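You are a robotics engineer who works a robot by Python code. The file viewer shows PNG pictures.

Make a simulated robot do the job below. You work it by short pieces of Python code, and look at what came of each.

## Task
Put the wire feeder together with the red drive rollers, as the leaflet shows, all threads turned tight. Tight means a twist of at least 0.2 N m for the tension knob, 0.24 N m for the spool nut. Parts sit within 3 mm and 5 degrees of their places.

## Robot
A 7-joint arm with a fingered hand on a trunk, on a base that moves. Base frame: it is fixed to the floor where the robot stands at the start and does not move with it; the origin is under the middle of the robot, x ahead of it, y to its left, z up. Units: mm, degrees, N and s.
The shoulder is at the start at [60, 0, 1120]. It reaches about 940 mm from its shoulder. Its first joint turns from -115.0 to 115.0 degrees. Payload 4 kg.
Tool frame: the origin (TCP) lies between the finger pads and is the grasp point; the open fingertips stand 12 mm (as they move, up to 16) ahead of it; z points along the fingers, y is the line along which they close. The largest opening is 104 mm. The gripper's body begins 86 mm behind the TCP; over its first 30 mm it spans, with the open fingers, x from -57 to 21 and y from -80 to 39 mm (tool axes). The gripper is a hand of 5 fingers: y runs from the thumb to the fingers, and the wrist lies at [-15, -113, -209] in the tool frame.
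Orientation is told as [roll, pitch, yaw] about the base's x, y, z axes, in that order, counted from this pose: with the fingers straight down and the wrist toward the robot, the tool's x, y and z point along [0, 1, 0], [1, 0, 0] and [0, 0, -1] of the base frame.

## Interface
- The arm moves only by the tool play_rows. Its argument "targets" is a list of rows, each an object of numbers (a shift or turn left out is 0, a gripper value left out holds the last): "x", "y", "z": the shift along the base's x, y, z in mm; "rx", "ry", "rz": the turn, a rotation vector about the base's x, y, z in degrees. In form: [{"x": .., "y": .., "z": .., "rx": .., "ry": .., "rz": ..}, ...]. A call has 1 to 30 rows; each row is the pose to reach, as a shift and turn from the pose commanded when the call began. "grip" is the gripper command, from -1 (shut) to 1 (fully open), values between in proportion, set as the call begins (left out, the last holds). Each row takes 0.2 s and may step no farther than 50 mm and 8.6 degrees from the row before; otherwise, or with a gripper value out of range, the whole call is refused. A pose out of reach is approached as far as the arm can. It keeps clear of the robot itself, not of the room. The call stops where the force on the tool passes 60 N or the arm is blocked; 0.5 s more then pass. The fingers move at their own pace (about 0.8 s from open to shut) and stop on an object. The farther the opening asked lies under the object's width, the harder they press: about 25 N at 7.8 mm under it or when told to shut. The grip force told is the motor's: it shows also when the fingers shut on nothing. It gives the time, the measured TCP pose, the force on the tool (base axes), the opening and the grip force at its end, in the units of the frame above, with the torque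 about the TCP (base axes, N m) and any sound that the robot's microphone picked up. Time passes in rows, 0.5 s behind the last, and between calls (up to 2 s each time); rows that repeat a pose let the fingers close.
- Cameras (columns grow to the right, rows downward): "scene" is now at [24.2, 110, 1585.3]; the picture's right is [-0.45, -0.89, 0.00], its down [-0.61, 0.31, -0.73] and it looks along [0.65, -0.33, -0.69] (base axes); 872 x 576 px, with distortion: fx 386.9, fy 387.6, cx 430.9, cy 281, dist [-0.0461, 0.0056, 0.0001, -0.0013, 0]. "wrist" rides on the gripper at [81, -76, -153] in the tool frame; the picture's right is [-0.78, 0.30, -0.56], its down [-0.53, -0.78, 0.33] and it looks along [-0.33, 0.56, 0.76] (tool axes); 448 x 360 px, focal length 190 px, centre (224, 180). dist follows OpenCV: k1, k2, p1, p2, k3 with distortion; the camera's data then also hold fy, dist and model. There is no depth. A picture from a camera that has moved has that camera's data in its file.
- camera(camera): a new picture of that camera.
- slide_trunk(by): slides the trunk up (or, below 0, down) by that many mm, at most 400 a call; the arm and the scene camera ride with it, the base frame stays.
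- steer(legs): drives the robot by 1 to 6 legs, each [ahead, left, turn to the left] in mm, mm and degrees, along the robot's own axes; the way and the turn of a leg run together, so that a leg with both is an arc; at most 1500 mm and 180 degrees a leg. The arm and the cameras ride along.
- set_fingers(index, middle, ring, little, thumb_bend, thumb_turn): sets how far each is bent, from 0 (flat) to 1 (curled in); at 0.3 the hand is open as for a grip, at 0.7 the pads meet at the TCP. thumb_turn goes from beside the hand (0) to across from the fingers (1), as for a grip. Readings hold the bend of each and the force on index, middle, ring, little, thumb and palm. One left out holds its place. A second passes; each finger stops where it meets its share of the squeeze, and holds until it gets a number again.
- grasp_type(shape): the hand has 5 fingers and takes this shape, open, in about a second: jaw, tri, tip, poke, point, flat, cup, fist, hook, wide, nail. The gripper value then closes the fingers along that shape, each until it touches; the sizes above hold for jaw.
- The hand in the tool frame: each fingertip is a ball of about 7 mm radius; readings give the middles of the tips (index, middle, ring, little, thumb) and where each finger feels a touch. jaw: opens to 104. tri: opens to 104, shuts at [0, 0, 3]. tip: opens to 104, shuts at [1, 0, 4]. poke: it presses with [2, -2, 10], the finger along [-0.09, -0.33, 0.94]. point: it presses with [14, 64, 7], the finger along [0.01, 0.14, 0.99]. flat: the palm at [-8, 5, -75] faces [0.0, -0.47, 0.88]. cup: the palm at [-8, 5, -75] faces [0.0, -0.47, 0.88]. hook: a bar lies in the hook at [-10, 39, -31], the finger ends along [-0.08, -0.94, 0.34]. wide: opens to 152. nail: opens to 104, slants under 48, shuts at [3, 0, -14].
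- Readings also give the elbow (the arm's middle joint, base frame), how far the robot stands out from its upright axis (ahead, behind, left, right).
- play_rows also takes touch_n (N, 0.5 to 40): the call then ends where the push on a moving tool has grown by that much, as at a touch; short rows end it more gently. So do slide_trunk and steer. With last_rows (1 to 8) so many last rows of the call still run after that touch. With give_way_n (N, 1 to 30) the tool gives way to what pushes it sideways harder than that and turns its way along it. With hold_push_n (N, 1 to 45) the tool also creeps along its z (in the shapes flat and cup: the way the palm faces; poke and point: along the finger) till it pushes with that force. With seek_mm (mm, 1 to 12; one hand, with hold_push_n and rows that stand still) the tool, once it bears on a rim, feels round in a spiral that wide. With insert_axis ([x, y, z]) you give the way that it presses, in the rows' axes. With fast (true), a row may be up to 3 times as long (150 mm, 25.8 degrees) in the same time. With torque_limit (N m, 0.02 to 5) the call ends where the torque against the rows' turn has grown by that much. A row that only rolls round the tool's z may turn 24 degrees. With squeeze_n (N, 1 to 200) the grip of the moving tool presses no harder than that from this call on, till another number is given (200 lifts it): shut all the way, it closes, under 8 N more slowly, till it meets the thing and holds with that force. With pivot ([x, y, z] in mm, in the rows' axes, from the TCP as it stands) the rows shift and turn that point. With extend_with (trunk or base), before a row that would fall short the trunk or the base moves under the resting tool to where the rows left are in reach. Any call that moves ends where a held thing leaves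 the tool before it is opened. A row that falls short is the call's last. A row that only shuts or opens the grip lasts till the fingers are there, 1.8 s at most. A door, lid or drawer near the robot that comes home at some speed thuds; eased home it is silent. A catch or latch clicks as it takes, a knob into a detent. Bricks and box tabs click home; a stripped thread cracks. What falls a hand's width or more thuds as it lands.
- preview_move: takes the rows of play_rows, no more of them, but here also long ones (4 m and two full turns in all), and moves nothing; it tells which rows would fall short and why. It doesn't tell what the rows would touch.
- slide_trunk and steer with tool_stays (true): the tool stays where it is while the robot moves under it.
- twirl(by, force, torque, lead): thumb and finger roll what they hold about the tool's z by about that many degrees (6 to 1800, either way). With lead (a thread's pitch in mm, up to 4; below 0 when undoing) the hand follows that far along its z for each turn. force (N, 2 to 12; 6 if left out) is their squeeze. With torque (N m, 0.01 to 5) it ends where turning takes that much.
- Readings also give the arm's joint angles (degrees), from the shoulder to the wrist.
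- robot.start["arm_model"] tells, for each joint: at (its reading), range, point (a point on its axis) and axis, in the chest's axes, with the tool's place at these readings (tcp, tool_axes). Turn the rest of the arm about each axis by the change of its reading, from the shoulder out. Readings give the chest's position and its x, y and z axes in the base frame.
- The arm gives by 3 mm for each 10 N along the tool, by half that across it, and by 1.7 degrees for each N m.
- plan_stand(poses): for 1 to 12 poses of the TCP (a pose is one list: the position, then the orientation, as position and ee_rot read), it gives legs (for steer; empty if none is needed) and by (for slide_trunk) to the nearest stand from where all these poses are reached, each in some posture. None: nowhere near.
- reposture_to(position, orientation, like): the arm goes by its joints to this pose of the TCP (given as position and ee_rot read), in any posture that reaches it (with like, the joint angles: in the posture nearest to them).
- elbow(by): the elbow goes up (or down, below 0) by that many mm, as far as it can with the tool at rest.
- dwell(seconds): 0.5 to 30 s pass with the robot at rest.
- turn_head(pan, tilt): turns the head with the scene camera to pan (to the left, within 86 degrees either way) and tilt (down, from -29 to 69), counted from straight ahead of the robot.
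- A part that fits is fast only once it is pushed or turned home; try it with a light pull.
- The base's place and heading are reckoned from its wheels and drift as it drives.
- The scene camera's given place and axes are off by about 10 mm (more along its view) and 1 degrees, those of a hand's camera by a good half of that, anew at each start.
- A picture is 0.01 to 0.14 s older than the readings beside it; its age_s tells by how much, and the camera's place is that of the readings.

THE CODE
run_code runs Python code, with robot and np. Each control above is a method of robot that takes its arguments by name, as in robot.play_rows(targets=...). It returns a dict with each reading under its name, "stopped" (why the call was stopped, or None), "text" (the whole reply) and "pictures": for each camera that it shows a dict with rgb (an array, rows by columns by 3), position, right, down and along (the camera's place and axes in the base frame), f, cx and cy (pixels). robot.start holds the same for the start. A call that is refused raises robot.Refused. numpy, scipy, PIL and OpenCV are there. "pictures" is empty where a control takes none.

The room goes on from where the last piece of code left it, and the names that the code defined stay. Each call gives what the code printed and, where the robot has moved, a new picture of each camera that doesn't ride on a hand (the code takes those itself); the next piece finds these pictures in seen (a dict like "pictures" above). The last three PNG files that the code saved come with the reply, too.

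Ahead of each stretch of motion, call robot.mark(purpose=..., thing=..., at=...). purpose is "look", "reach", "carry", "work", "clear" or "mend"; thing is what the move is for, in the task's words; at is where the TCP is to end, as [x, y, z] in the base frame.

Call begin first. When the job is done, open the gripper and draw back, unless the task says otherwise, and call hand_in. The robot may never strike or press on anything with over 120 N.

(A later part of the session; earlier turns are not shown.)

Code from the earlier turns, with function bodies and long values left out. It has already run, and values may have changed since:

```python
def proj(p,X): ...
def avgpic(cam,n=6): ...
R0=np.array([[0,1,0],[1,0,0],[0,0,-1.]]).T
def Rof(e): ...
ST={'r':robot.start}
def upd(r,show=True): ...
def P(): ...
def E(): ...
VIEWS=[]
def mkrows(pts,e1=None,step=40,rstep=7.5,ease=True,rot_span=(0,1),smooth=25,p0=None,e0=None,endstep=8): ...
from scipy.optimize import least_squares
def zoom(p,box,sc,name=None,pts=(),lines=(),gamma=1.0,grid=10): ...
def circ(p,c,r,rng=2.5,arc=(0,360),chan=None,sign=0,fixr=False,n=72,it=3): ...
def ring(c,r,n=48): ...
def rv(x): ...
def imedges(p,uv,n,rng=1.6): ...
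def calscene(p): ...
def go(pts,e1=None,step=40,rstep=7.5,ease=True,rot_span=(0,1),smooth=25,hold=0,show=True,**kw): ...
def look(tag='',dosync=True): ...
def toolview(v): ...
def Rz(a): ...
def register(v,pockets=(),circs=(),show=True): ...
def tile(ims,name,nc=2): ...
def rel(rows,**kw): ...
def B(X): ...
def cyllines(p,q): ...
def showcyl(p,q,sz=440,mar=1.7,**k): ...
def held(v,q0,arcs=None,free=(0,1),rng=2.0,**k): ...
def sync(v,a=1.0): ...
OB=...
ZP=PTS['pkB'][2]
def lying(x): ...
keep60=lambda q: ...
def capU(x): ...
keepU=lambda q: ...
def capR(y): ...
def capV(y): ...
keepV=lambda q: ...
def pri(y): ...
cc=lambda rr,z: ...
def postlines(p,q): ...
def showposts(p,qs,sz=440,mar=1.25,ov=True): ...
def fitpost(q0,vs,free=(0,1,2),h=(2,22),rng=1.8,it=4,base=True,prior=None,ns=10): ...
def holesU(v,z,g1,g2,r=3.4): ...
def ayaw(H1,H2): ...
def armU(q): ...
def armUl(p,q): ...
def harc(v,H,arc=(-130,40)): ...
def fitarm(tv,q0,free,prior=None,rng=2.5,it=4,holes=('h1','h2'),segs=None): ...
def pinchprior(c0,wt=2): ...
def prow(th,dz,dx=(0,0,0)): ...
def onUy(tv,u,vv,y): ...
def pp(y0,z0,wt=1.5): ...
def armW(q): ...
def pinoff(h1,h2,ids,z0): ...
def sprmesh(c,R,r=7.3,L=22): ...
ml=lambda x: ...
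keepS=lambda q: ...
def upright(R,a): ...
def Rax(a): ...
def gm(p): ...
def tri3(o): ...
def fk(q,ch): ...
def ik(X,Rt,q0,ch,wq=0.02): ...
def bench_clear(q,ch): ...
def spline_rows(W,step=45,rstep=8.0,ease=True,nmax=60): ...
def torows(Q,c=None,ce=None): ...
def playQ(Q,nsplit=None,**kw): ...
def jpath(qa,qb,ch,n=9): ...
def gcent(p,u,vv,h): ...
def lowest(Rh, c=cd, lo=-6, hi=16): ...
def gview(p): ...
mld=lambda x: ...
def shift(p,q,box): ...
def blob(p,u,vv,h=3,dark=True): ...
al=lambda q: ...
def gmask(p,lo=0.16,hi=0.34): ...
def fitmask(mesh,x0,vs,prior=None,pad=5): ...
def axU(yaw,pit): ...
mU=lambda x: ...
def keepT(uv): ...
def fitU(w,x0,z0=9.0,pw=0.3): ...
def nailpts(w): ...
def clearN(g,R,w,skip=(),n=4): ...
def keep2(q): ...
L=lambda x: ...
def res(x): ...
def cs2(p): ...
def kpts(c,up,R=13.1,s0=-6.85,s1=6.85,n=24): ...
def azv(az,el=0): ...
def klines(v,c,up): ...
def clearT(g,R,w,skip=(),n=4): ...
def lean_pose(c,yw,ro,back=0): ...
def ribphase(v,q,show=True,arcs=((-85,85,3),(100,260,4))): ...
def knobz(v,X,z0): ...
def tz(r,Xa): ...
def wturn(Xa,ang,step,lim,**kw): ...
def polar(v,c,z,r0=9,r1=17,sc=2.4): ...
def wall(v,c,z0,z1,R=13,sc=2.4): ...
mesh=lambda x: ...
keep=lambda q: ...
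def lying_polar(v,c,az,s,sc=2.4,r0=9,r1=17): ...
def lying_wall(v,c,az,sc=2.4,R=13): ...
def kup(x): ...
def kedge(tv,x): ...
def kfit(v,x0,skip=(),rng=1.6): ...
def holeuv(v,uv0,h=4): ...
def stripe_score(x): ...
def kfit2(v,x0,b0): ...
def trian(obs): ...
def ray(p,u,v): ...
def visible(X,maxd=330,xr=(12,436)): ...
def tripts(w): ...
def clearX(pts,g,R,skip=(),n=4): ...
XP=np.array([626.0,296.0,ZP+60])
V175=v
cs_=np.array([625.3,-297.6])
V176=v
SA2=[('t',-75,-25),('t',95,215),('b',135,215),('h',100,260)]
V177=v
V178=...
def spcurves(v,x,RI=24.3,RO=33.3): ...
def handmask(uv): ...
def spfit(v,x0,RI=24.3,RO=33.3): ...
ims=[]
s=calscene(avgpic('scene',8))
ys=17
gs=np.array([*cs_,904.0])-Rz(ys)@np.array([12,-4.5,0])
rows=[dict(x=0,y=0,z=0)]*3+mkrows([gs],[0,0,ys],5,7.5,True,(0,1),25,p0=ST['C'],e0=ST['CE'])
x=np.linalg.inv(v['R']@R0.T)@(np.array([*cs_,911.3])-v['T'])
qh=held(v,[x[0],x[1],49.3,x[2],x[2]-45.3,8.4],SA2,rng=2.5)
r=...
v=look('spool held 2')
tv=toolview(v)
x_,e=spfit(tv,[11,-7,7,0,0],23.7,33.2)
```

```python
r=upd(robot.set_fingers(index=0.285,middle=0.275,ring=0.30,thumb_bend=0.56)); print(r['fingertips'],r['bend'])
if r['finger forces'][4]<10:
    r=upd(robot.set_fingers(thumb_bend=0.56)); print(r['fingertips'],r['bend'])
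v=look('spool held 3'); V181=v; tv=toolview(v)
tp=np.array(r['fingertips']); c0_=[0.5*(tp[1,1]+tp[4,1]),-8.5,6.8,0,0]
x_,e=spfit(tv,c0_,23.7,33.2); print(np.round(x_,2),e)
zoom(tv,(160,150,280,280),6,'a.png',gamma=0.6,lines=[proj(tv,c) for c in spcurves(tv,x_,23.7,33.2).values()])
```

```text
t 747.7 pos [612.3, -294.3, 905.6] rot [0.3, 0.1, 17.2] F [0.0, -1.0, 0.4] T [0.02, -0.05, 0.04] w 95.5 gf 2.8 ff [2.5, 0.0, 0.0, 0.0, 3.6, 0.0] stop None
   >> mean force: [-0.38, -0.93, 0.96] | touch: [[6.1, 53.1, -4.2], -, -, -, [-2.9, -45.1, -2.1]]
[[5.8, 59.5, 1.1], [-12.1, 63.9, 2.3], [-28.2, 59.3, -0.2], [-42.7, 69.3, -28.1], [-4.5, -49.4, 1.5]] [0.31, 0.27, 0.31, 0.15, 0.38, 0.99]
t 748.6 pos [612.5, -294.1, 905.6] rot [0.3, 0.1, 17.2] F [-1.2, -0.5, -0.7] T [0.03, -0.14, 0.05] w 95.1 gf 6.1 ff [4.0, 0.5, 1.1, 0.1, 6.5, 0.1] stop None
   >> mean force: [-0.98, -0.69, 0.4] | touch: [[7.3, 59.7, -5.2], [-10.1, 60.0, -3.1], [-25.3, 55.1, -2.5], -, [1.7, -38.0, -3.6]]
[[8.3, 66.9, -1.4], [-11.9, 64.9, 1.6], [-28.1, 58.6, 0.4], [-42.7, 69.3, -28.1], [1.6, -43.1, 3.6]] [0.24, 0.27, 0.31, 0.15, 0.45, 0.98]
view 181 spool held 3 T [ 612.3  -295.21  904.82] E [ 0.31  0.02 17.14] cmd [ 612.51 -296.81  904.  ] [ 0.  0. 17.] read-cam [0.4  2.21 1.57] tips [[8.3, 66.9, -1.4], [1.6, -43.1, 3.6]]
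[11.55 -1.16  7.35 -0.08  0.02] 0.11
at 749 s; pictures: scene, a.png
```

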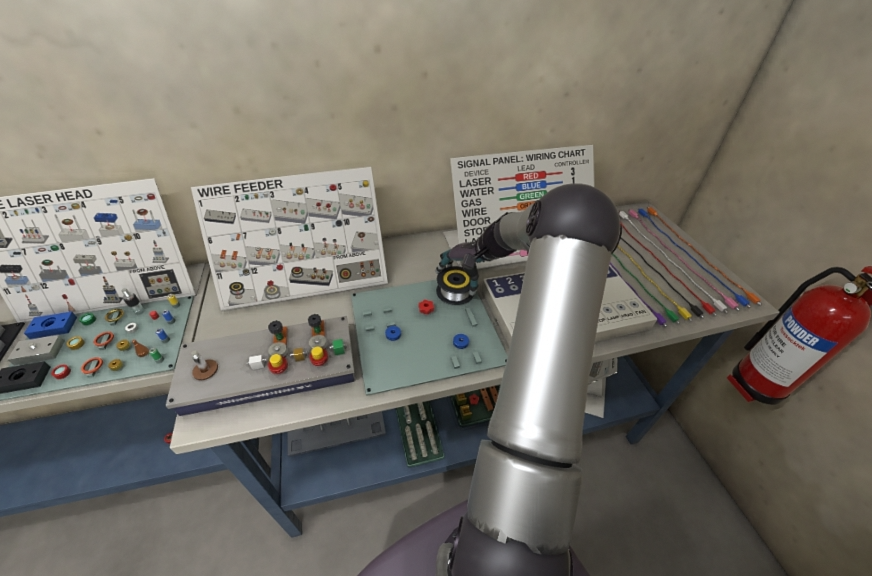

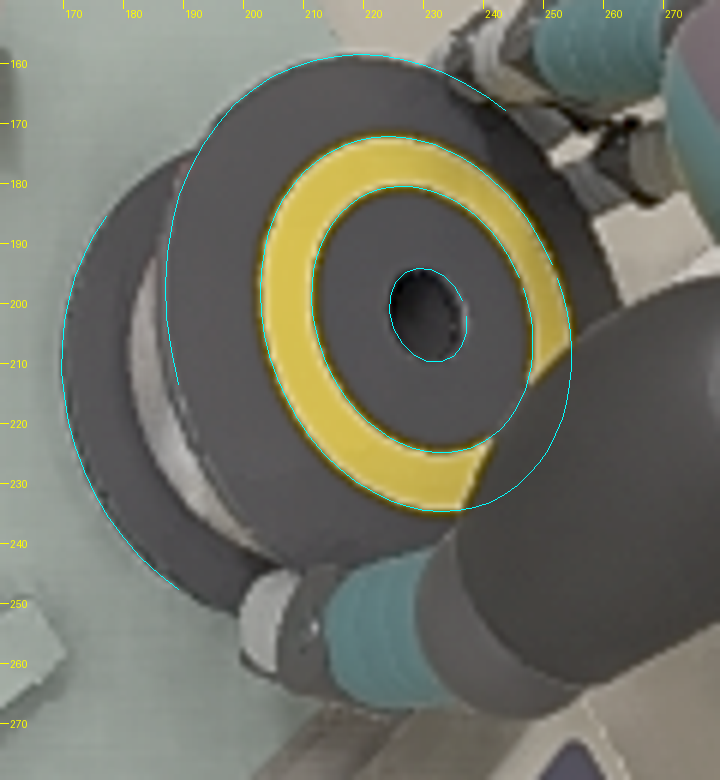

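```python
r=upd(robot.set_fingers(index=0.32,middle=0.335,ring=0.34,thumb_bend=0.70)); print(r['fingertips'],r['bend'])
r=upd(robot.dwell(seconds=0.6)); print(r['fingertips'],r['bend'])
v=look('spool held 4'); V182=v; tv=toolview(v)
tp=np.array(r['fingertips']); xa,e=spfit(tv,[0.5*(tp[1,1]+tp[4,1])+0.6,-1.5,7.3,0,0],23.7,33.2); print(np.round(xa,2),e)
im1=zoom(tv,(160,150,280,280),4,gamma=0.6,lines=[proj(tv,c) for c in spcurves(tv,xa,23.7,33.2).values()]); im1.save('a.png')
if r['finger forces'][4]>10 and xa[0]>6:
    robot.mark(purpose='carry',thing='spool',at=[626.0,296.0,954.0])
    r=rel([[0,0,1.5],[0,0,4],[0,0,6.5],[0,0,8]]+[[0,0,8]]*5); print(r['fingertips'],r['bend'])
    v=look('spool lifted 2'); V183=v; tv=toolview(v); xb,e=spfit(tv,xa,23.7,33.2); print(np.round(xb,2),e)
    tile([im1,zoom(tv,(160,150,280,280),4,gamma=0.6,lines=[proj(tv,c) for c in spcurves(tv,xb,23.7,33.2).values()])],'a.png')
```

```text
t 749.7 pos [613.9, -295.9, 904.8] rot [0.4, -0.1, 17.0] F [2.5, -1.4, 2.1] T [0.09, -0.08, -0.03] w 95.8 gf 15.9 ff [7.0, 6.3, 5.3, 0.0, 13.9, 0.1] stop None
   >> mean force: [0.94, -1.0, 0.8] | touch: [[6.7, 59.7, -4.8], [-9.5, 58.2, -1.8], [-25.4, 51.6, -2.2], -, [3.7, -41.4, -2.9]]
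[[6.6, 65.0, -0.8], [-11.2, 60.9, 4.2], [-28.0, 54.4, 1.4], [-42.7, 69.3, -28.1], [3.4, -43.8, 3.1]] [0.24, 0.29, 0.34, 0.15, 0.52, 0.97]
t 750.3 pos [613.8, -295.9, 904.7] rot [0.3, -0.1, 16.9] F [2.3, -0.3, 2.1] T [0.11, -0.09, -0.05] w 95.8 gf 16.2 ff [7.1, 6.3, 5.3, 0.0, 14.0, 0.0] stop None
   >> mean force: [1.91, -0.86, 2.28] | touch: [[6.5, 58.7, -4.9], [-9.4, 58.3, -1.8], [-25.1, 52.4, -1.5], -, [4.1, -39.8, -2.8]]
[[6.6, 65.0, -0.8], [-11.2, 60.9, 4.2], [-28.0, 54.4, 1.4], [-42.7, 69.3, -28.1], [3.4, -43.8, 3.1]] [0.24, 0.29, 0.34, 0.15, 0.53, 0.97]
view 182 spool held 4 T [ 613.24 -296.45  904.44] E [ 0.35 -0.13 16.96] cmd [ 612.51 -296.81  904.  ] [ 0.  0. 17.] read-cam [1.12 1.11 0.52] tips [[6.6, 65.0, -0.8], [3.4, -43.8, 3.1]]
[ 9.92  0.77  6.83 -0.17  0.22] 0.11
t 752.1 pos [612.5, -294.1, 910.6] rot [0.5, 0.2, 17.1] F [-0.2, 0.8, -4.5] T [0.02, 0.06, 0.02] w 95.1 gf 14.5 ff [4.8, 6.2, 4.1, 0.0, 14.0, 0.0] stop None
   >> mean force: [-0.29, 0.11, -5.06] | touch: [[6.7, 57.6, -2.8], [-8.5, 56.7, -0.9], [-23.8, 50.6, -1.9], -, [3.6, -40.4, -1.2]] | joints allow a turn about the tool's z of: [170.0, -70.0]
[[8.1, 65.5, 0.2], [-10.0, 60.4, 5.0], [-27.0, 55.0, 1.1], [-42.7, 69.3, -28.1], [2.2, -45.5, 3.7]] [0.25, 0.29, 0.34, 0.15, 0.53, 0.97]
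view 183 spool lifted 2 T [ 612.75 -294.6   910.32] E [ 0.47  0.15 17.09] cmd [ 612.51 -296.81  912.  ] [ 0.  0. 17.] read-cam [-0.49  1.    0.56] tips [[8.1, 65.5, 0.2], [2.2, -45.5, 3.7]]
[ 9.2   1.98  4.87 -3.95  0.32] 0.11
at 752 s; pictures: scene, a.png
```

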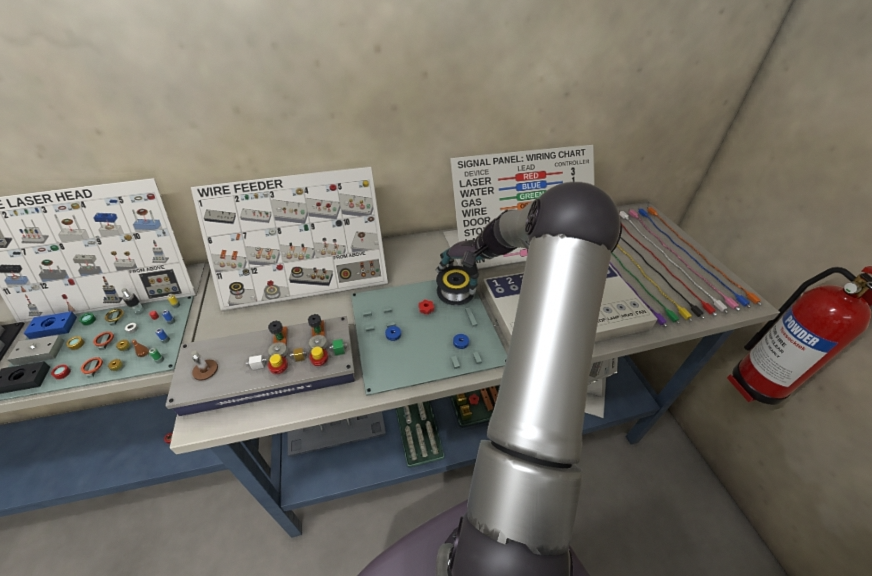

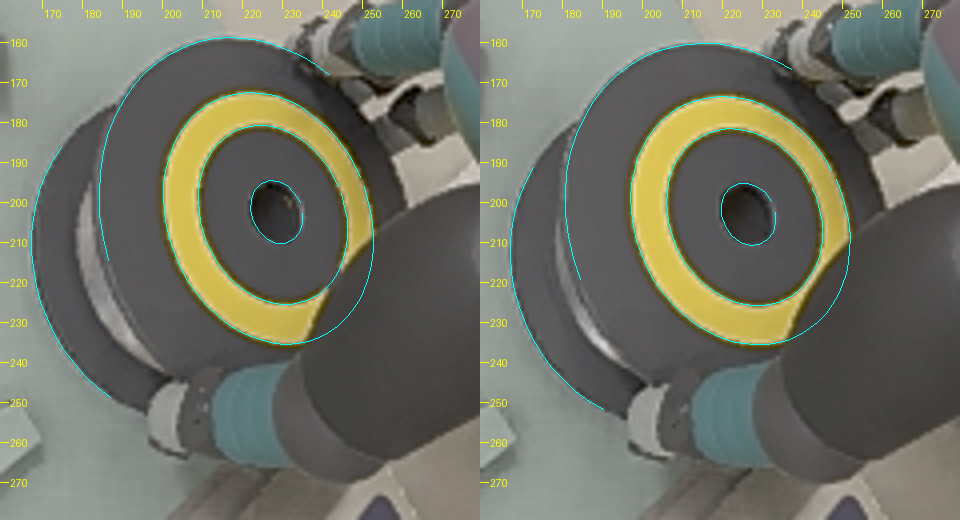

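```python
r=rel([[0,0,2.5],[0,0,5]]+[[0,0,5]]*2); print(r['fingertips'])
v=look('spool lifted 3'); V184=v; tv=toolview(v); xc,e=spfit(tv,xb,23.7,33.2); print(np.round(xc,2),e)
r=upd(robot.dwell(seconds=2.5)); print(r['fingertips'])
v=look('spool lifted 4'); V185=v; tv=toolview(v); xd,e=spfit(tv,xc,23.7,33.2); print(np.round(xd,2),e)
zoom(tv,(160,140,290,280),6,'a.png',gamma=0.6)
```

```text
t 753.1 pos [612.6, -297.8, 919.1] rot [0.2, 0.2, 16.9] F [0.3, 0.4, -5.2] T [0.0, 0.05, 0.04] w 94.6 gf 12.8 ff [3.8, 6.4, 3.1, 0.1, 12.7, 0.0] stop None
   >> mean force: [0.47, 0.05, -5.26] | touch: [[5.8, 58.7, -1.1], [-8.2, 56.2, -1.2], [-23.8, 50.3, -4.9], -, [3.0, -39.7, 2.4]] | joints allow a turn about the tool's z of: [170.0, -70.0]
[[8.1, 65.5, 0.2], [-10.0, 60.4, 5.0], [-26.7, 51.7, 1.3], [-42.7, 69.3, -28.1], [2.2, -45.5, 3.7]]
view 184 spool lifted 3 T [ 612.52 -297.08  918.5 ] E [ 0.29  0.15 16.97] cmd [ 612.51 -296.81  917.  ] [ 0.  0. 17.] read-cam [ 0.16 -1.44  1.2 ] tips [[8.1, 65.5, 0.2], [2.2, -45.5, 3.7]]
[  9.55   4.03   2.38 -10.75  -0.6 ] 0.1
t 755.6 pos [612.8, -298.2, 918.6] rot [0.0, 0.0, 16.9] F [0.7, -1.0, -4.3] T [0.02, 0.04, 0.02] w 94.6 gf 13.4 ff [4.2, 6.4, 3.2, 0.0, 12.8, 0.0] stop None
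   >> mean force: [-0.01, -0.28, -4.92] | touch: [[6.0, 58.0, -1.1], [-8.7, 57.2, 0.0], [-24.2, 49.7, -4.4], -, [2.8, -39.9, 0.9]]
[[8.1, 65.5, 0.2], [-10.0, 60.4, 5.0], [-26.7, 51.7, 1.3], [-42.7, 69.3, -28.1], [2.2, -45.5, 3.7]]
view 185 spool lifted 4 T [ 612.72 -297.89  917.62] E [ 0.02 -0.05 16.97] cmd [ 612.51 -296.81  917.  ] [ 0.  0. 17.] read-cam [ 0.15 -0.61  1.96] tips [[8.1, 65.5, 0.2], [2.2, -45.5, 3.7]]
[  9.51   4.15   2.48 -10.05  -0.7 ] 0.11
at 756 s; pictures: scene, a.png
```

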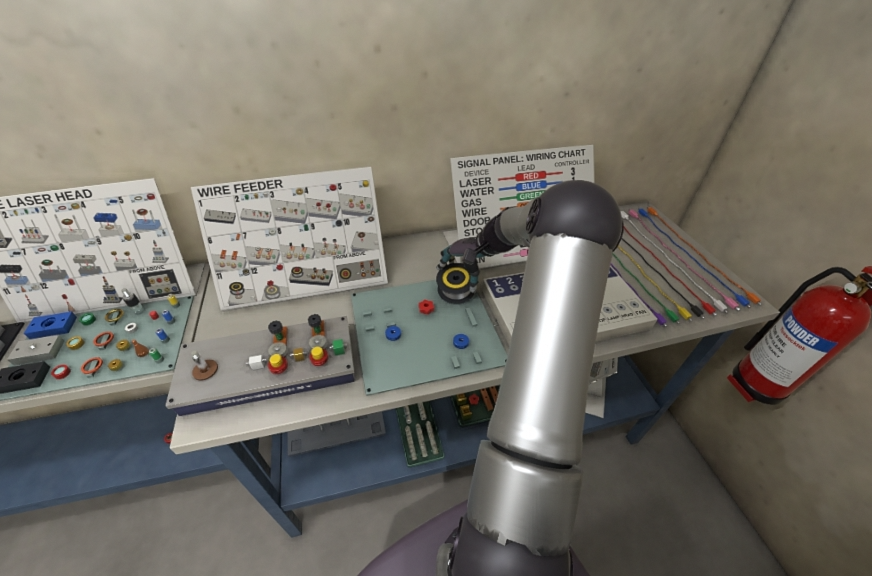

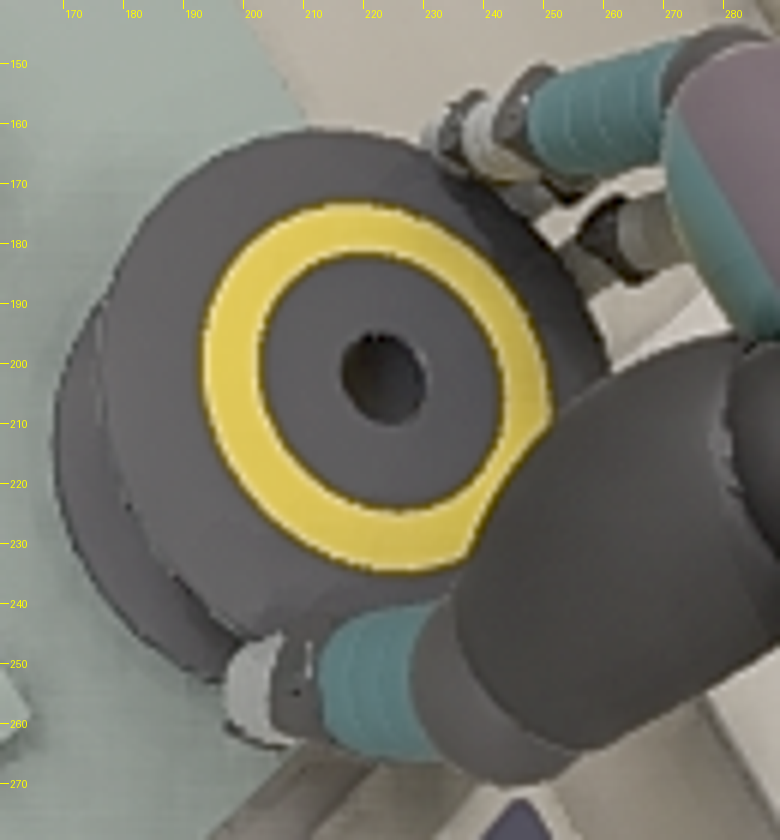

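```python
robot.mark(purpose='mend',thing='spool',at=[612.5,-292.0,898.0])
r=rel([[0,0,-z] for z in (2.5,6,9.5,12.5,15,17)]); print(r['fingertips'])
v=look('spool pressed'); V186=v; tv=toolview(v); xe,e=spfit(tv,[9.6,2,9,-1,0],23.7,33.2); print(np.round(xe,2),e)
zoom(tv,(160,140,290,280),6,'a.png',gamma=0.6,lines=[proj(tv,c) for c in spcurves(tv,xe,23.7,33.2).values()])
```

```text
t 757.1 pos [612.8, -296.4, 905.6] rot [0.0, 0.0, 16.9] F [0.6, -1.8, 5.2] T [0.09, 0.01, 0.02] w 95.3 gf 15.1 ff [6.3, 5.8, 4.3, 0.1, 13.8, 0.0] stop None
   >> touch: [[6.3, 59.2, -3.8], [-7.6, 57.4, -2.1], [-24.1, 48.3, -1.6], -, [2.6, -38.9, -3.0]] | joints allow a turn about the tool's z of: [170.0, -70.0]
[[7.2, 65.5, -0.3], [-8.6, 59.9, 3.7], [-27.0, 53.0, 1.4], [-42.7, 69.3, -28.1], [2.7, -43.3, 2.8]]
view 186 spool pressed T [ 613.09 -296.54  905.49] E [ 0.07 -0.06 17.01] cmd [ 612.51 -296.81  900.  ] [ 0.  0. 17.] read-cam [-0.58  0.29  0.22] tips [[7.2, 65.5, -0.3], [2.7, -43.3, 2.8]]
[9.82 3.97 6.04 0.14 0.2 ] 0.1
at 757 s; pictures: scene, a.png
```

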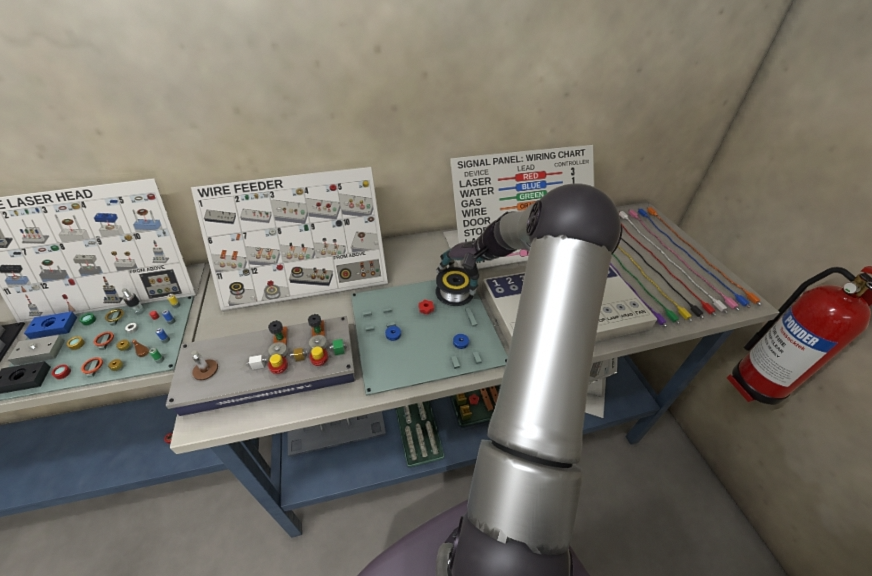

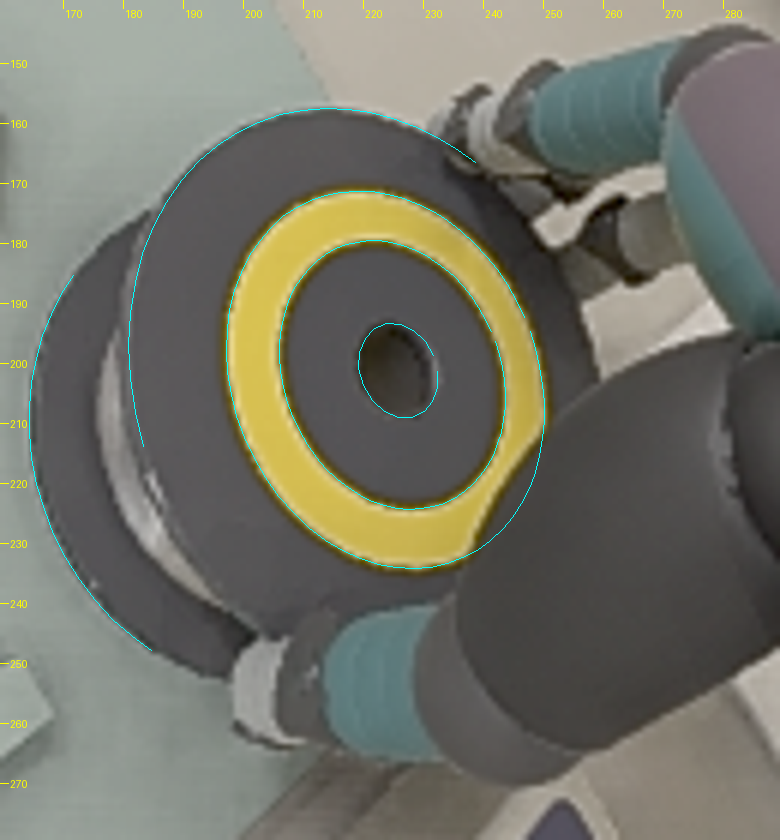

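```python
ST['C']=ST['C']+[0,0,3.5]
r=upd(robot.play_rows(targets=[dict(z=2),dict(z=3.5)],squeeze_n=22))
r=upd(robot.set_fingers(index=0.18,middle=0.18,ring=0.2,thumb_bend=0.37)); print(r['fingertips'],r['bend'])
v=look('spool eased'); V187=v; tv=toolview(v); xf,e=spfit(tv,[9.8,4,6,0,0],23.7,33.2); print(np.round(xf,2),e)
if e<0.25:
    d=Rz(ys)@np.array([xf[0]-13.5,xf[1]+7.0,xf[2]-13.5]); print(d)
    sync(v,0.6); tt=v['T']+d
    r=go([tt],[0,0,ys],step=4.5)
    v=look('spool deep'); V188=v; tv=toolview(v); xg,e=spfit(tv,[13.5,-7,13.5,0,0],23.7,33.2); print(np.round(xg,2),e,r['fingertips'])
    zoom(tv,(160,140,290,280),6,'a.png',gamma=0.6,lines=[proj(tv,c) for c in spcurves(tv,xg,23.7,33.2).values()])
```

```text
t 758.1 pos [612.5, -296.7, 905.8] rot [0.1, -0.1, 17.1] F [-1.5, -0.1, 3.3] T [0.03, -0.02, -0.01] w 94.8 gf 13.0 ff [6.3, 7.0, 0.1, 0.1, 13.6, 0.0] stop None
   >> touch: [[7.5, 59.1, -3.6], [-7.4, 57.8, -1.1], -, -, [2.4, -38.7, -2.1]] | joints allow a turn about the tool's z of: [170.0, -70.0]
t 759.4 pos [614.7, -296.3, 903.9] rot [0.0, -0.2, 17.0] F [-0.1, 0.0, -0.3] T [-0.01, 0.01, -0.03] w 117.3 gf 0.0 ff [0.1, 0.2, 0.0, 0.0, 0.1, 0.0] stop None
   >> mean force: [-0.32, -0.04, 0.52]
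[[8.2, 76.1, -5.9], [-10.4, 79.4, -0.1], [-29.2, 73.4, -4.5], [-42.7, 69.3, -28.1], [-1.7, -55.9, 1.6]] [0.17, 0.18, 0.2, 0.15, 0.33, 1.0]
view 187 spool eased T [ 613.63 -296.39  903.57] E [ 0.04 -0.23 17.06] cmd [ 612.51 -296.81  903.5 ] [ 0.  0. 17.] read-cam [2.14 0.17 0.65] tips [[8.2, 76.1, -5.9], [-1.7, -55.9, 1.6]]
[10.02  4.17  8.48 -0.1   0.43] 0.1
[-6.6   9.66 -5.02]
t 760.6 pos [609.0, -286.8, 899.5] rot [0.1, -0.1, 17.1] F [-0.1, 0.2, -0.9] T [0.0, 0.0, 0.0] w 116.7 gf 0.0 ff [0.0, 0.1, 0.0, 0.0, 0.0, 0.0] stop None
   >> joints allow a turn about the tool's z of: [180.0, -80.0]
view 188 spool deep T [ 608.4  -286.82  899.17] E [ 0.09 -0.12 17.1 ] cmd [ 607.04 -286.72  898.55] [ 0.  0. 17.] read-cam [1.2  0.05 0.66] tips [[8.2, 76.1, -5.9], [-1.8, -55.3, 1.7]]
[12.24 -7.1  12.53 -0.02  0.37] 0.1 [[8.2, 76.1, -5.9], [-10.4, 79.4, -0.1], [-29.2, 73.4, -4.5], [-42.7, 69.3, -28.1], [-1.8, -55.3, 1.7]]
at 761 s; pictures: scene, a.png
```

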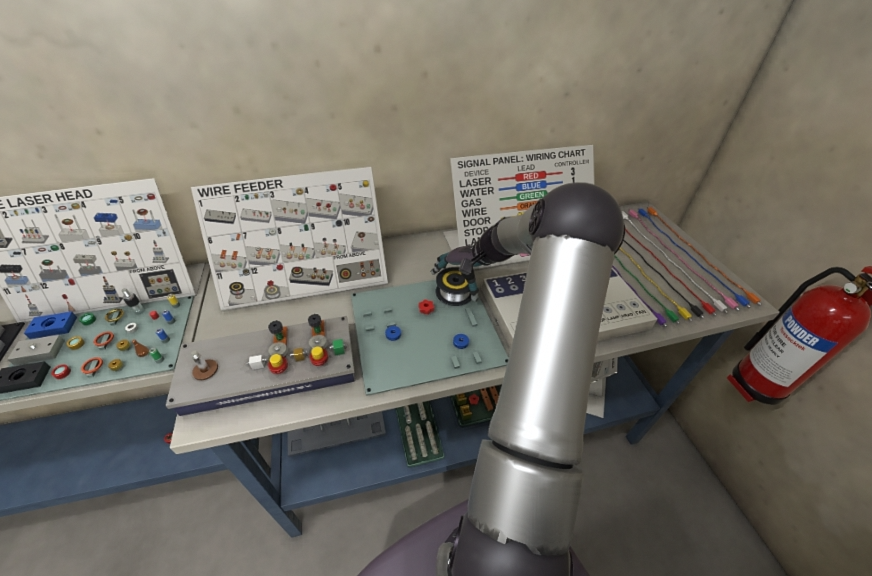

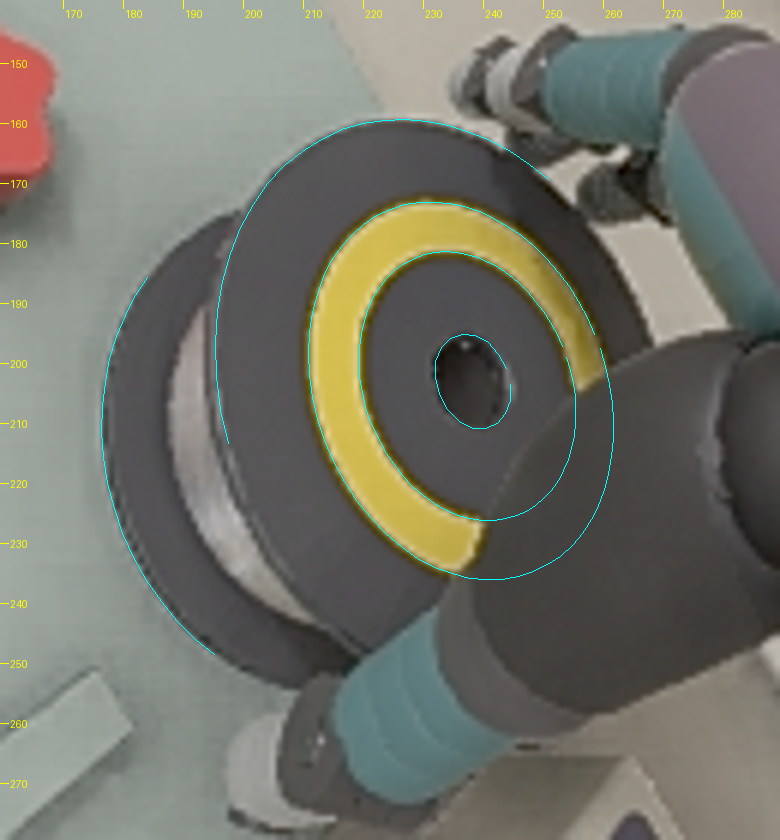

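```python
r=upd(robot.set_fingers(index=0.27,middle=0.27,ring=0.285,thumb_bend=0.52)); print(r['fingertips'],r['bend'])
r=upd(robot.set_fingers(index=0.36,middle=0.36,ring=0.38,thumb_bend=0.82)); print(r['fingertips'],r['bend'])
v=look('spool held 5'); V189=v; tv=toolview(v)
tp=np.array(r['fingertips']); xa,e=spfit(tv,[0.5*(tp[1,1]+tp[4,1])+1,-6,12.3,0,0],23.7,33.2); print(np.round(xa,2),e)
im1=zoom(tv,(160,150,280,280),4,gamma=0.6,lines=[proj(tv,c) for c in spcurves(tv,xa,23.7,33.2).values()]); im1.save('a.png')
if r['finger forces'][4]>12 and xa[0]>6 and e<0.25:
    robot.mark(purpose='carry',thing='spool',at=[626.0,296.0,950.0])
    r=rel([[0,0,z] for z in (1.5,4,7.5,11,13.5,14,14,14)]); print(r['fingertips'],r['bend'])
    v=look('spool lifted 5'); V190=v; tv=toolview(v); xb,e=spfit(tv,xa-[0,0,2,0,0],23.7,33.2); print(np.round(xb,2),e)
    tile([im1,zoom(tv,(160,150,280,280),4,gamma=0.6,lines=[proj(tv,c) for c in spcurves(tv,xb,23.7,33.2).values()])],'a.png')
```

```text
t 762.0 pos [609.6, -287.1, 900.8] rot [0.0, -0.4, 17.1] F [1.8, 0.7, 3.0] T [0.05, -0.13, 0.05] w 96.6 gf 3.3 ff [5.0, 0.0, 0.1, 0.1, 2.1, 0.0] stop None
   >> mean force: [1.04, 0.67, 1.31] | touch: [[7.2, 53.1, -9.3], -, -, -, [-0.7, -42.3, -6.8]]
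[[5.7, 63.1, 0.9], [-11.1, 64.1, 2.8], [-27.5, 62.6, -0.9], [-42.7, 69.3, -28.1], [1.8, -48.1, 3.6]] [0.26, 0.27, 0.28, 0.15, 0.36, 0.98]
t 763.5 pos [609.2, -287.5, 900.3] rot [0.1, -0.3, 17.0] F [2.1, 1.0, 2.9] T [0.06, -0.06, -0.01] w 95.7 gf 11.9 ff [5.0, 3.9, 4.8, 0.0, 9.1, 0.1] stop None
   >> mean force: [1.43, 0.94, 2.07] | touch: [[6.3, 50.7, -10.5], [-12.5, 52.0, -6.3], [-27.0, 48.4, -6.7], -, [1.3, -46.0, -9.4]]
[[7.1, 58.6, 1.6], [-11.3, 50.8, 3.8], [-27.9, 50.0, -0.6], [-42.7, 69.3, -28.1], [1.6, -50.7, 3.6]] [0.3, 0.36, 0.37, 0.15, 0.41, 0.97]
view 189 spool held 5 T [ 608.31 -287.32  899.62] E [ 0.14 -0.26 17.02] cmd [ 607.04 -286.72  898.55] [ 0.  0. 17.] read-cam [ 1.78 -0.36  1.36] tips [[7.1, 58.6, 1.6], [1.6, -50.7, 3.6]]
[ 2.77 -8.73 11.7   0.06  0.36] 0.11
at 763 s; pictures: scene, a.png
```

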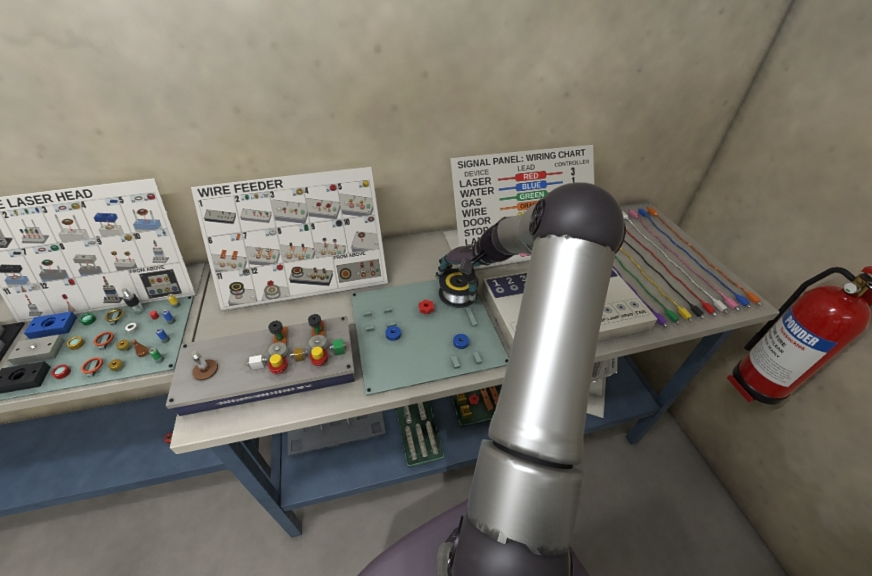

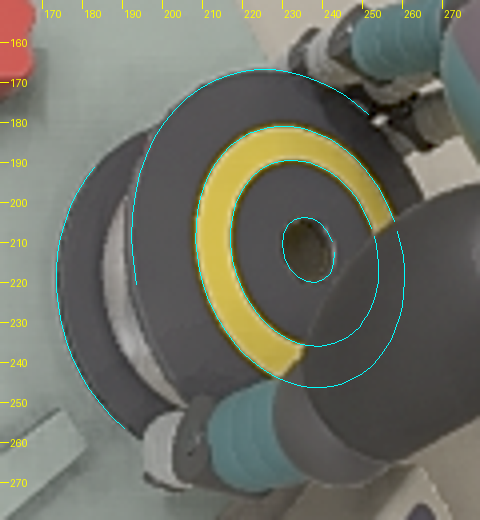

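```python
r=upd(robot.dwell(seconds=1.2)); print(r['fingertips'],r['bend'])
v=look('spool held 6'); V190=v; tv=toolview(v)
xa,e=spfit(tv,xa+[1.5,0,0,0,0],23.7,33.2); print(np.round(xa,2),e)
zoom(tv,(160,150,280,280),5,'a.png',gamma=0.6,lines=[proj(tv,c) for c in spcurves(tv,xa,23.7,33.2).values()])
```

```text
t 764.7 pos [608.7, -287.0, 901.0] rot [0.3, -0.1, 17.1] F [1.9, -1.3, 2.3] T [0.09, -0.04, 0.03] w 95.7 gf 14.1 ff [5.4, 4.3, 6.9, 0.1, 12.6, 0.0] stop None
   >> mean force: [1.77, -0.31, 2.45] | touch: [[6.2, 51.4, -10.4], [-12.2, 53.4, -7.1], [-26.1, 47.9, -7.7], -, [1.1, -46.0, -8.7]]
[[7.7, 59.6, 1.8], [-11.3, 50.8, 3.8], [-26.4, 50.5, 0.2], [-42.7, 69.3, -28.1], [3.2, -50.7, 2.7]] [0.3, 0.36, 0.37, 0.15, 0.43, 0.96]
view 190 spool held 6 T [ 607.82 -287.06  899.89] E [ 0.26 -0.12 17.1 ] cmd [ 607.04 -286.72  898.55] [ 0.  0. 17.] read-cam [1.75 0.11 2.21] tips [[7.7, 59.6, 1.8], [3.2, -50.7, 2.7]]
[ 2.96 -8.62 11.62  0.23  0.2 ] 0.11
at 765 s; pictures: scene, a.png
```

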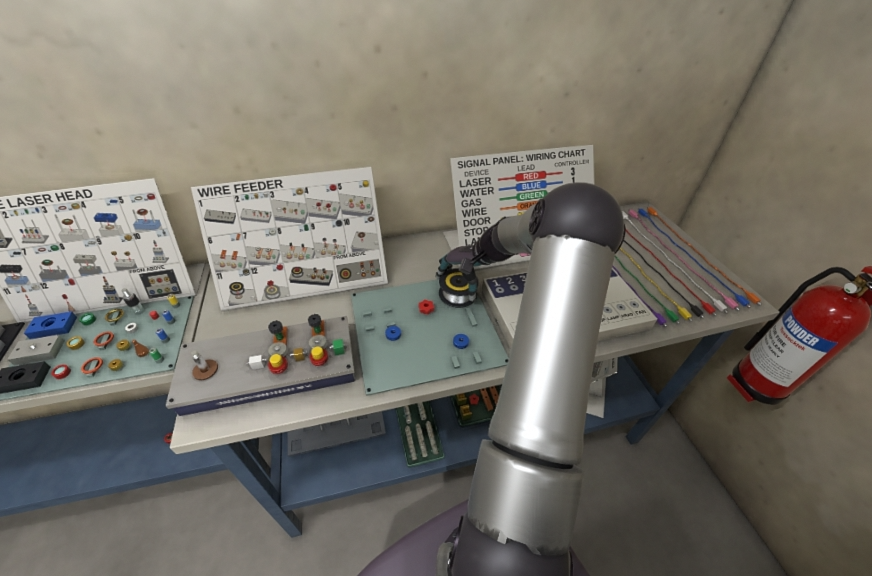

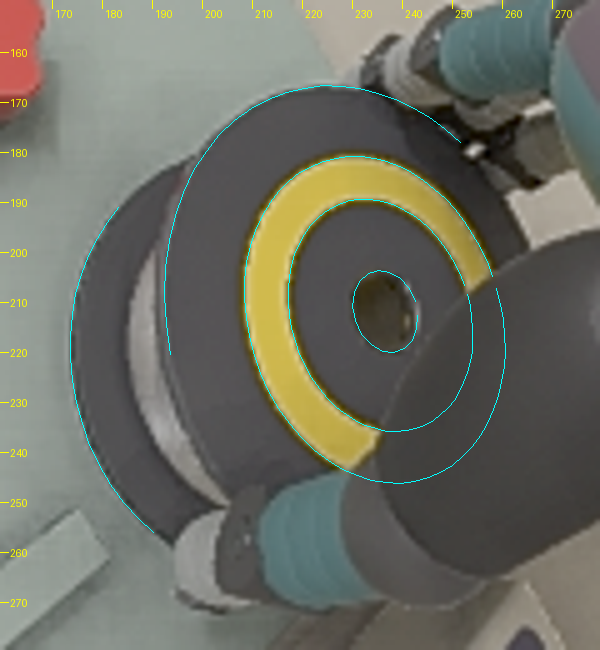

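```python
robot.mark(purpose='carry',thing='spool',at=[626.0,296.0,950.0])
r=rel([[0,0,z] for z in (2,5,9,13,15.5,16,16,16)]); print(r['fingertips'],r['bend'])
v=look('spool lifted 5'); V191=v; tv=toolview(v); xb,e=spfit(tv,xa-[0,0,2,0,0],23.7,33.2); print(np.round(xb,2),e)
zoom(tv,(160,150,280,280),5,'a.png',gamma=0.6,lines=[proj(tv,c) for c in spcurves(tv,xb,23.7,33.2).values()])
```

```text
t 766.3 pos [607.9, -287.7, 915.3] rot [0.2, 0.0, 17.1] F [-0.3, -1.0, -5.5] T [0.07, 0.01, 0.01] w 93.9 gf 14.2 ff [4.4, 3.6, 5.6, 0.0, 13.2, 0.0] stop None
   >> mean force: [0.07, 0.01, -5.12] | touch: [[4.6, 51.0, -7.8], [-11.2, 52.4, -6.8], [-27.0, 48.2, -7.9], -, [2.1, -45.4, -8.2]] | joints allow a turn about the tool's z of: [180.0, -80.0]
[[7.3, 57.4, 2.0], [-11.7, 50.3, 4.1], [-28.7, 49.9, -0.2], [-42.7, 69.3, -28.1], [3.2, -50.7, 2.7]] [0.31, 0.36, 0.38, 0.15, 0.44, 0.96]
view 191 spool lifted 5 T [ 607.87 -286.98  914.77] E [ 0.21 -0.03 17.06] cmd [ 607.04 -286.72  914.55] [ 0.  0. 17.] read-cam [ 0.07 -1.44  1.06] tips [[7.3, 57.4, 2.0], [3.2, -50.7, 2.7]]
[ 2.84 -8.48 11.25 -4.63  0.43] 0.11
at 766 s; pictures: scene, a.png
```

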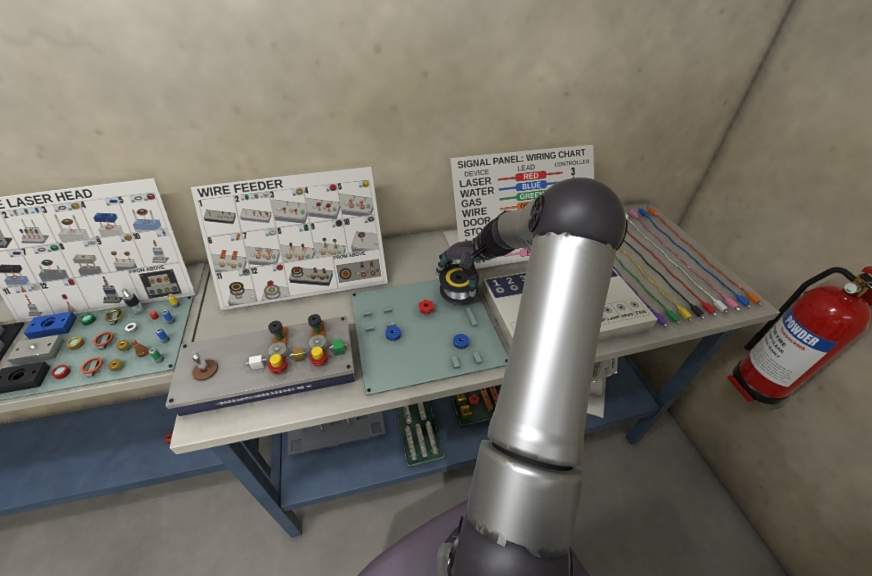

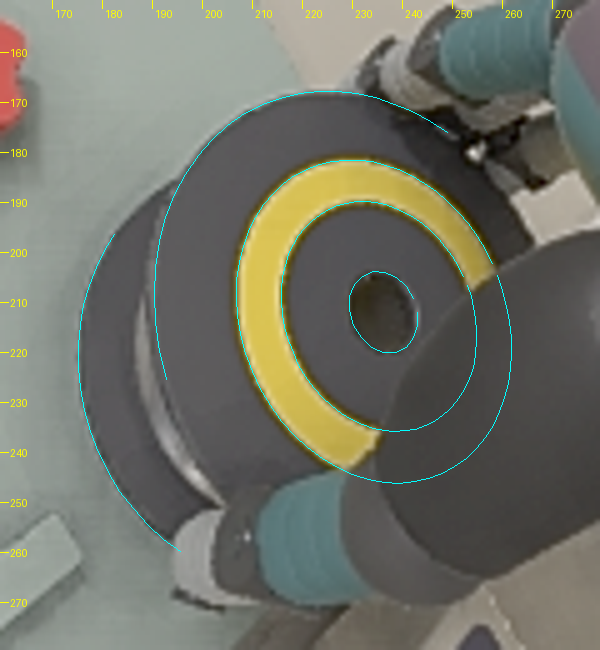

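```python
OB.pop('spool',None); p=ST['C']
r=go([p+[-1,8,22],[596,-200,945],[588,-115,955]],[4.5,-0.4,18],step=19,rot_span=(0,0.6)); print(r['fingertips'])
v=look('spool midway'); V192=v; tv=toolview(v); xc,e=spfit(tv,xb,23.7,33.2); print(np.round(xc,2),e)
register(v,circs=[('blue1',17.6),('blue2',17.6)])
zoom(v,(0,0,448,360),2,'a.png',grid=50)
```

```text
t 770.2 pos [588.1, -113.9, 954.5] rot [4.5, -0.2, 17.8] F [0.2, 0.0, -4.8] T [0.02, 0.05, -0.03] w 93.8 gf 12.8 ff [4.2, 3.6, 5.6, 0.0, 12.8, 0.0] stop None
   >> touch: [[4.8, 51.2, -7.7], [-11.9, 52.5, -7.0], [-26.9, 47.7, -7.8], -, [2.2, -44.3, -7.9]] | joints allow a turn about the tool's z of: [210.0, -150.0]
[[7.3, 57.4, 2.0], [-11.7, 50.3, 4.1], [-28.7, 49.9, -0.2], [-42.7, 69.3, -28.1], [3.2, -50.7, 2.7]]
view 192 spool midway T [ 588.52 -114.09  954.61] E [ 4.53 -0.25 17.84] cmd [ 588. -115.  955.] [ 4.5 -0.4 18. ] read-cam [-0.85  0.38 -0.22] tips [[7.3, 57.4, 2.0], [3.2, -50.7, 2.7]]
[ 3.03 -8.75 10.89 -5.13  0.25] 0.11
  using ['mBL', 'pFR', 'pBR']
  pnp T [ 588.55 -114.16  954.86] E [ 4.55 -0.28 17.88] T-cmd [ 0.55  0.84 -0.14] res [0.1, -0.1, -0.1, 0.1, 0.0, 0.0]
at 770 s; pictures: scene, a.png
```

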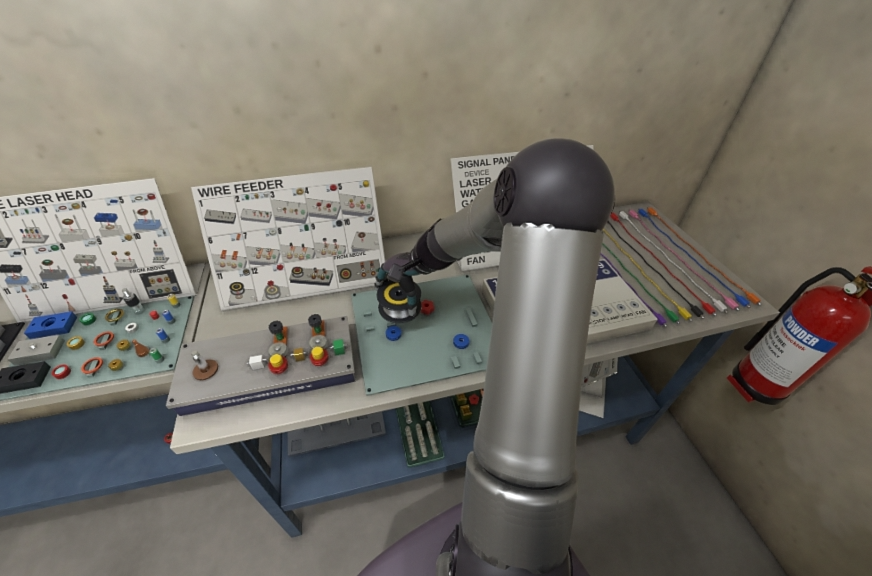

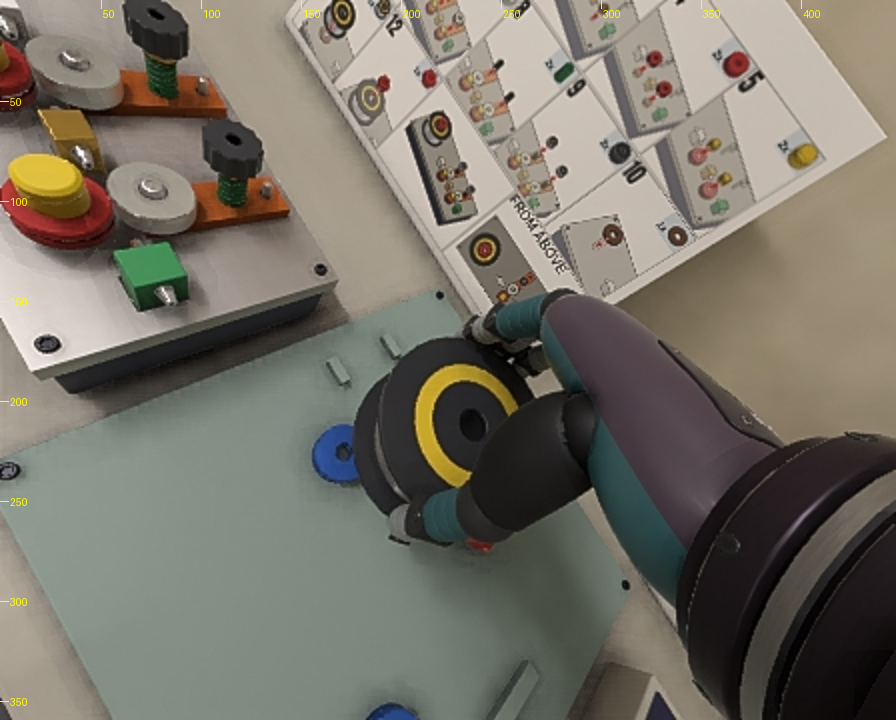

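```python
def spU(x): 
    Rt=rv([x[3],x[4],0]); return np.array(x[:3])+Rt@np.array([0,0,-45.2]),Rt[:,2]
botU,axU=spU(xc); eS=[-np.degrees(np.arctan2(-axU[1],axU[2]))*1.0,0,22]
eS[0]=np.degrees(np.arctan2(axU[1],axU[2]))+0.2; eS[1]=-np.degrees(np.arcsin(axU[0])); RS=Rof(eS)@R0.T; print(eS,RS@axU)
tgt=XP-RS@botU; p=ST['C']; print(tgt)
W=[(None,ST['CE']),(p+[1,28,42],[4.7,-0.3,18.3]),([596,10,1022],[5,-0.3,19]),([612,190,1026],[5.2,-0.3,21]),(tgt+[-2,-18,17],eS),(tgt+[0,0,8],eS)]
Q=spline_rows(W,step=19,rstep=6); print(len(Q))
sp=[('spool',botU+np.array([rr*np.cos(a),rr*np.sin(a),2]),2) for a in np.arange(0,6.28,0.25) for rr in (48,35,20)]
cl=[clearX(sp,q_[:3],Rof(q_[3:])@R0.T,n=1) for q_ in Q]; print([c[0][:2] if c else None for c in cl])
if len(Q)<=30 and min(c[0][0] for c in cl if c)>5:
    robot.mark(purpose='carry',thing='spool',at=[float(tgt[0]),float(tgt[1]),float(tgt[2]-56)])
    r=playQ(Q); print(r['joint angles'])
    v=look('spool over post'); V193=v; register(v); tv=toolview(v); xd,e=spfit(tv,xc,23.7,33.2); print(np.round(xd,2),e)
    botU,axU=spU(xd); Rn=v['R']@R0.T; print('bottom',v['T']+Rn@botU,'axis',Rn@axU)
    zoom(v,(0,0,448,360),2,'a.png',grid=50,lines=postlines(v,[626,296,7.9,ZP+48,ZP])+[proj(v,ring([626.3,296.2,ZP+4],23.8))])
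```

```text
[np.float64(5.333758865730592), np.float64(-0.252762688168107), 22] [ 0. -0.  1.]
[ 619.65  303.75 1004.85]
25
[(32.2, 'nut'), (42.0, 'nut'), (58.3, 'nut'), (73.2, 'plate'), (73.9, 'plate'), (68.8, 'knobR'), (52.3, 'knobR'), (37.9, 'knobR'), (31.2, 'knobR'), (30.2, 'knobR'), (28.5, 'knobR'), (26.7, 'knobR'), (25.1, 'knobR'), (24.1, 'knobR'), (24.4, 'knobR'), (27.6, 'knobL'), (26.9, 'knobL'), (27.5, 'knobL'), (29.7, 'knobL'), (31.2, 'post'), (27.2, 'post'), (21.8, 'post'), (15.7, 'post'), (13.7, 'post'), (12.6, 'post')]
t 776.2 pos [619.7, 302.7, 1012.8] rot [5.4, 0.0, 21.9] F [0.9, 0.6, -6.2] T [0.03, 0.02, -0.04] w 93.5 gf 12.7 ff [4.0, 3.5, 5.5, 0.0, 12.4, 0.0] stop None
   >> touch: [[5.0, 50.6, -7.4], [-11.4, 52.9, -7.2], [-27.4, 48.0, -8.4], -, [1.8, -45.3, -6.3]] | joints allow a turn about the tool's z of: [110.0, -110.0]
[-31.8, 38.1, -8.6, 82.2, 17.2, 23.1, -6.9]
view 193 spool over post T [ 619.65  303.48 1011.89] E [ 5.41 -0.1  21.93] cmd [ 619.65  303.75 1012.85] [ 5.33 -0.25 22.  ] read-cam [ 0.1  -1.56  1.81] tips [[7.3, 57.4, 2.0], [3.2, -50.7, 2.7]]
  using ['pFL']
  pnp T [ 619.27  303.96 1011.19] E [ 5.4  -0.15 21.95] T-cmd [-0.38  0.22 -1.66] res [-0.1, 0.2]
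[ 2.95 -9.1  10.68 -5.96  0.06] 0.12
bottom [625.98 295.34 975.78] axis [-0.01  0.01  1.  ]
at 776 s; pictures: scene, a.png
```

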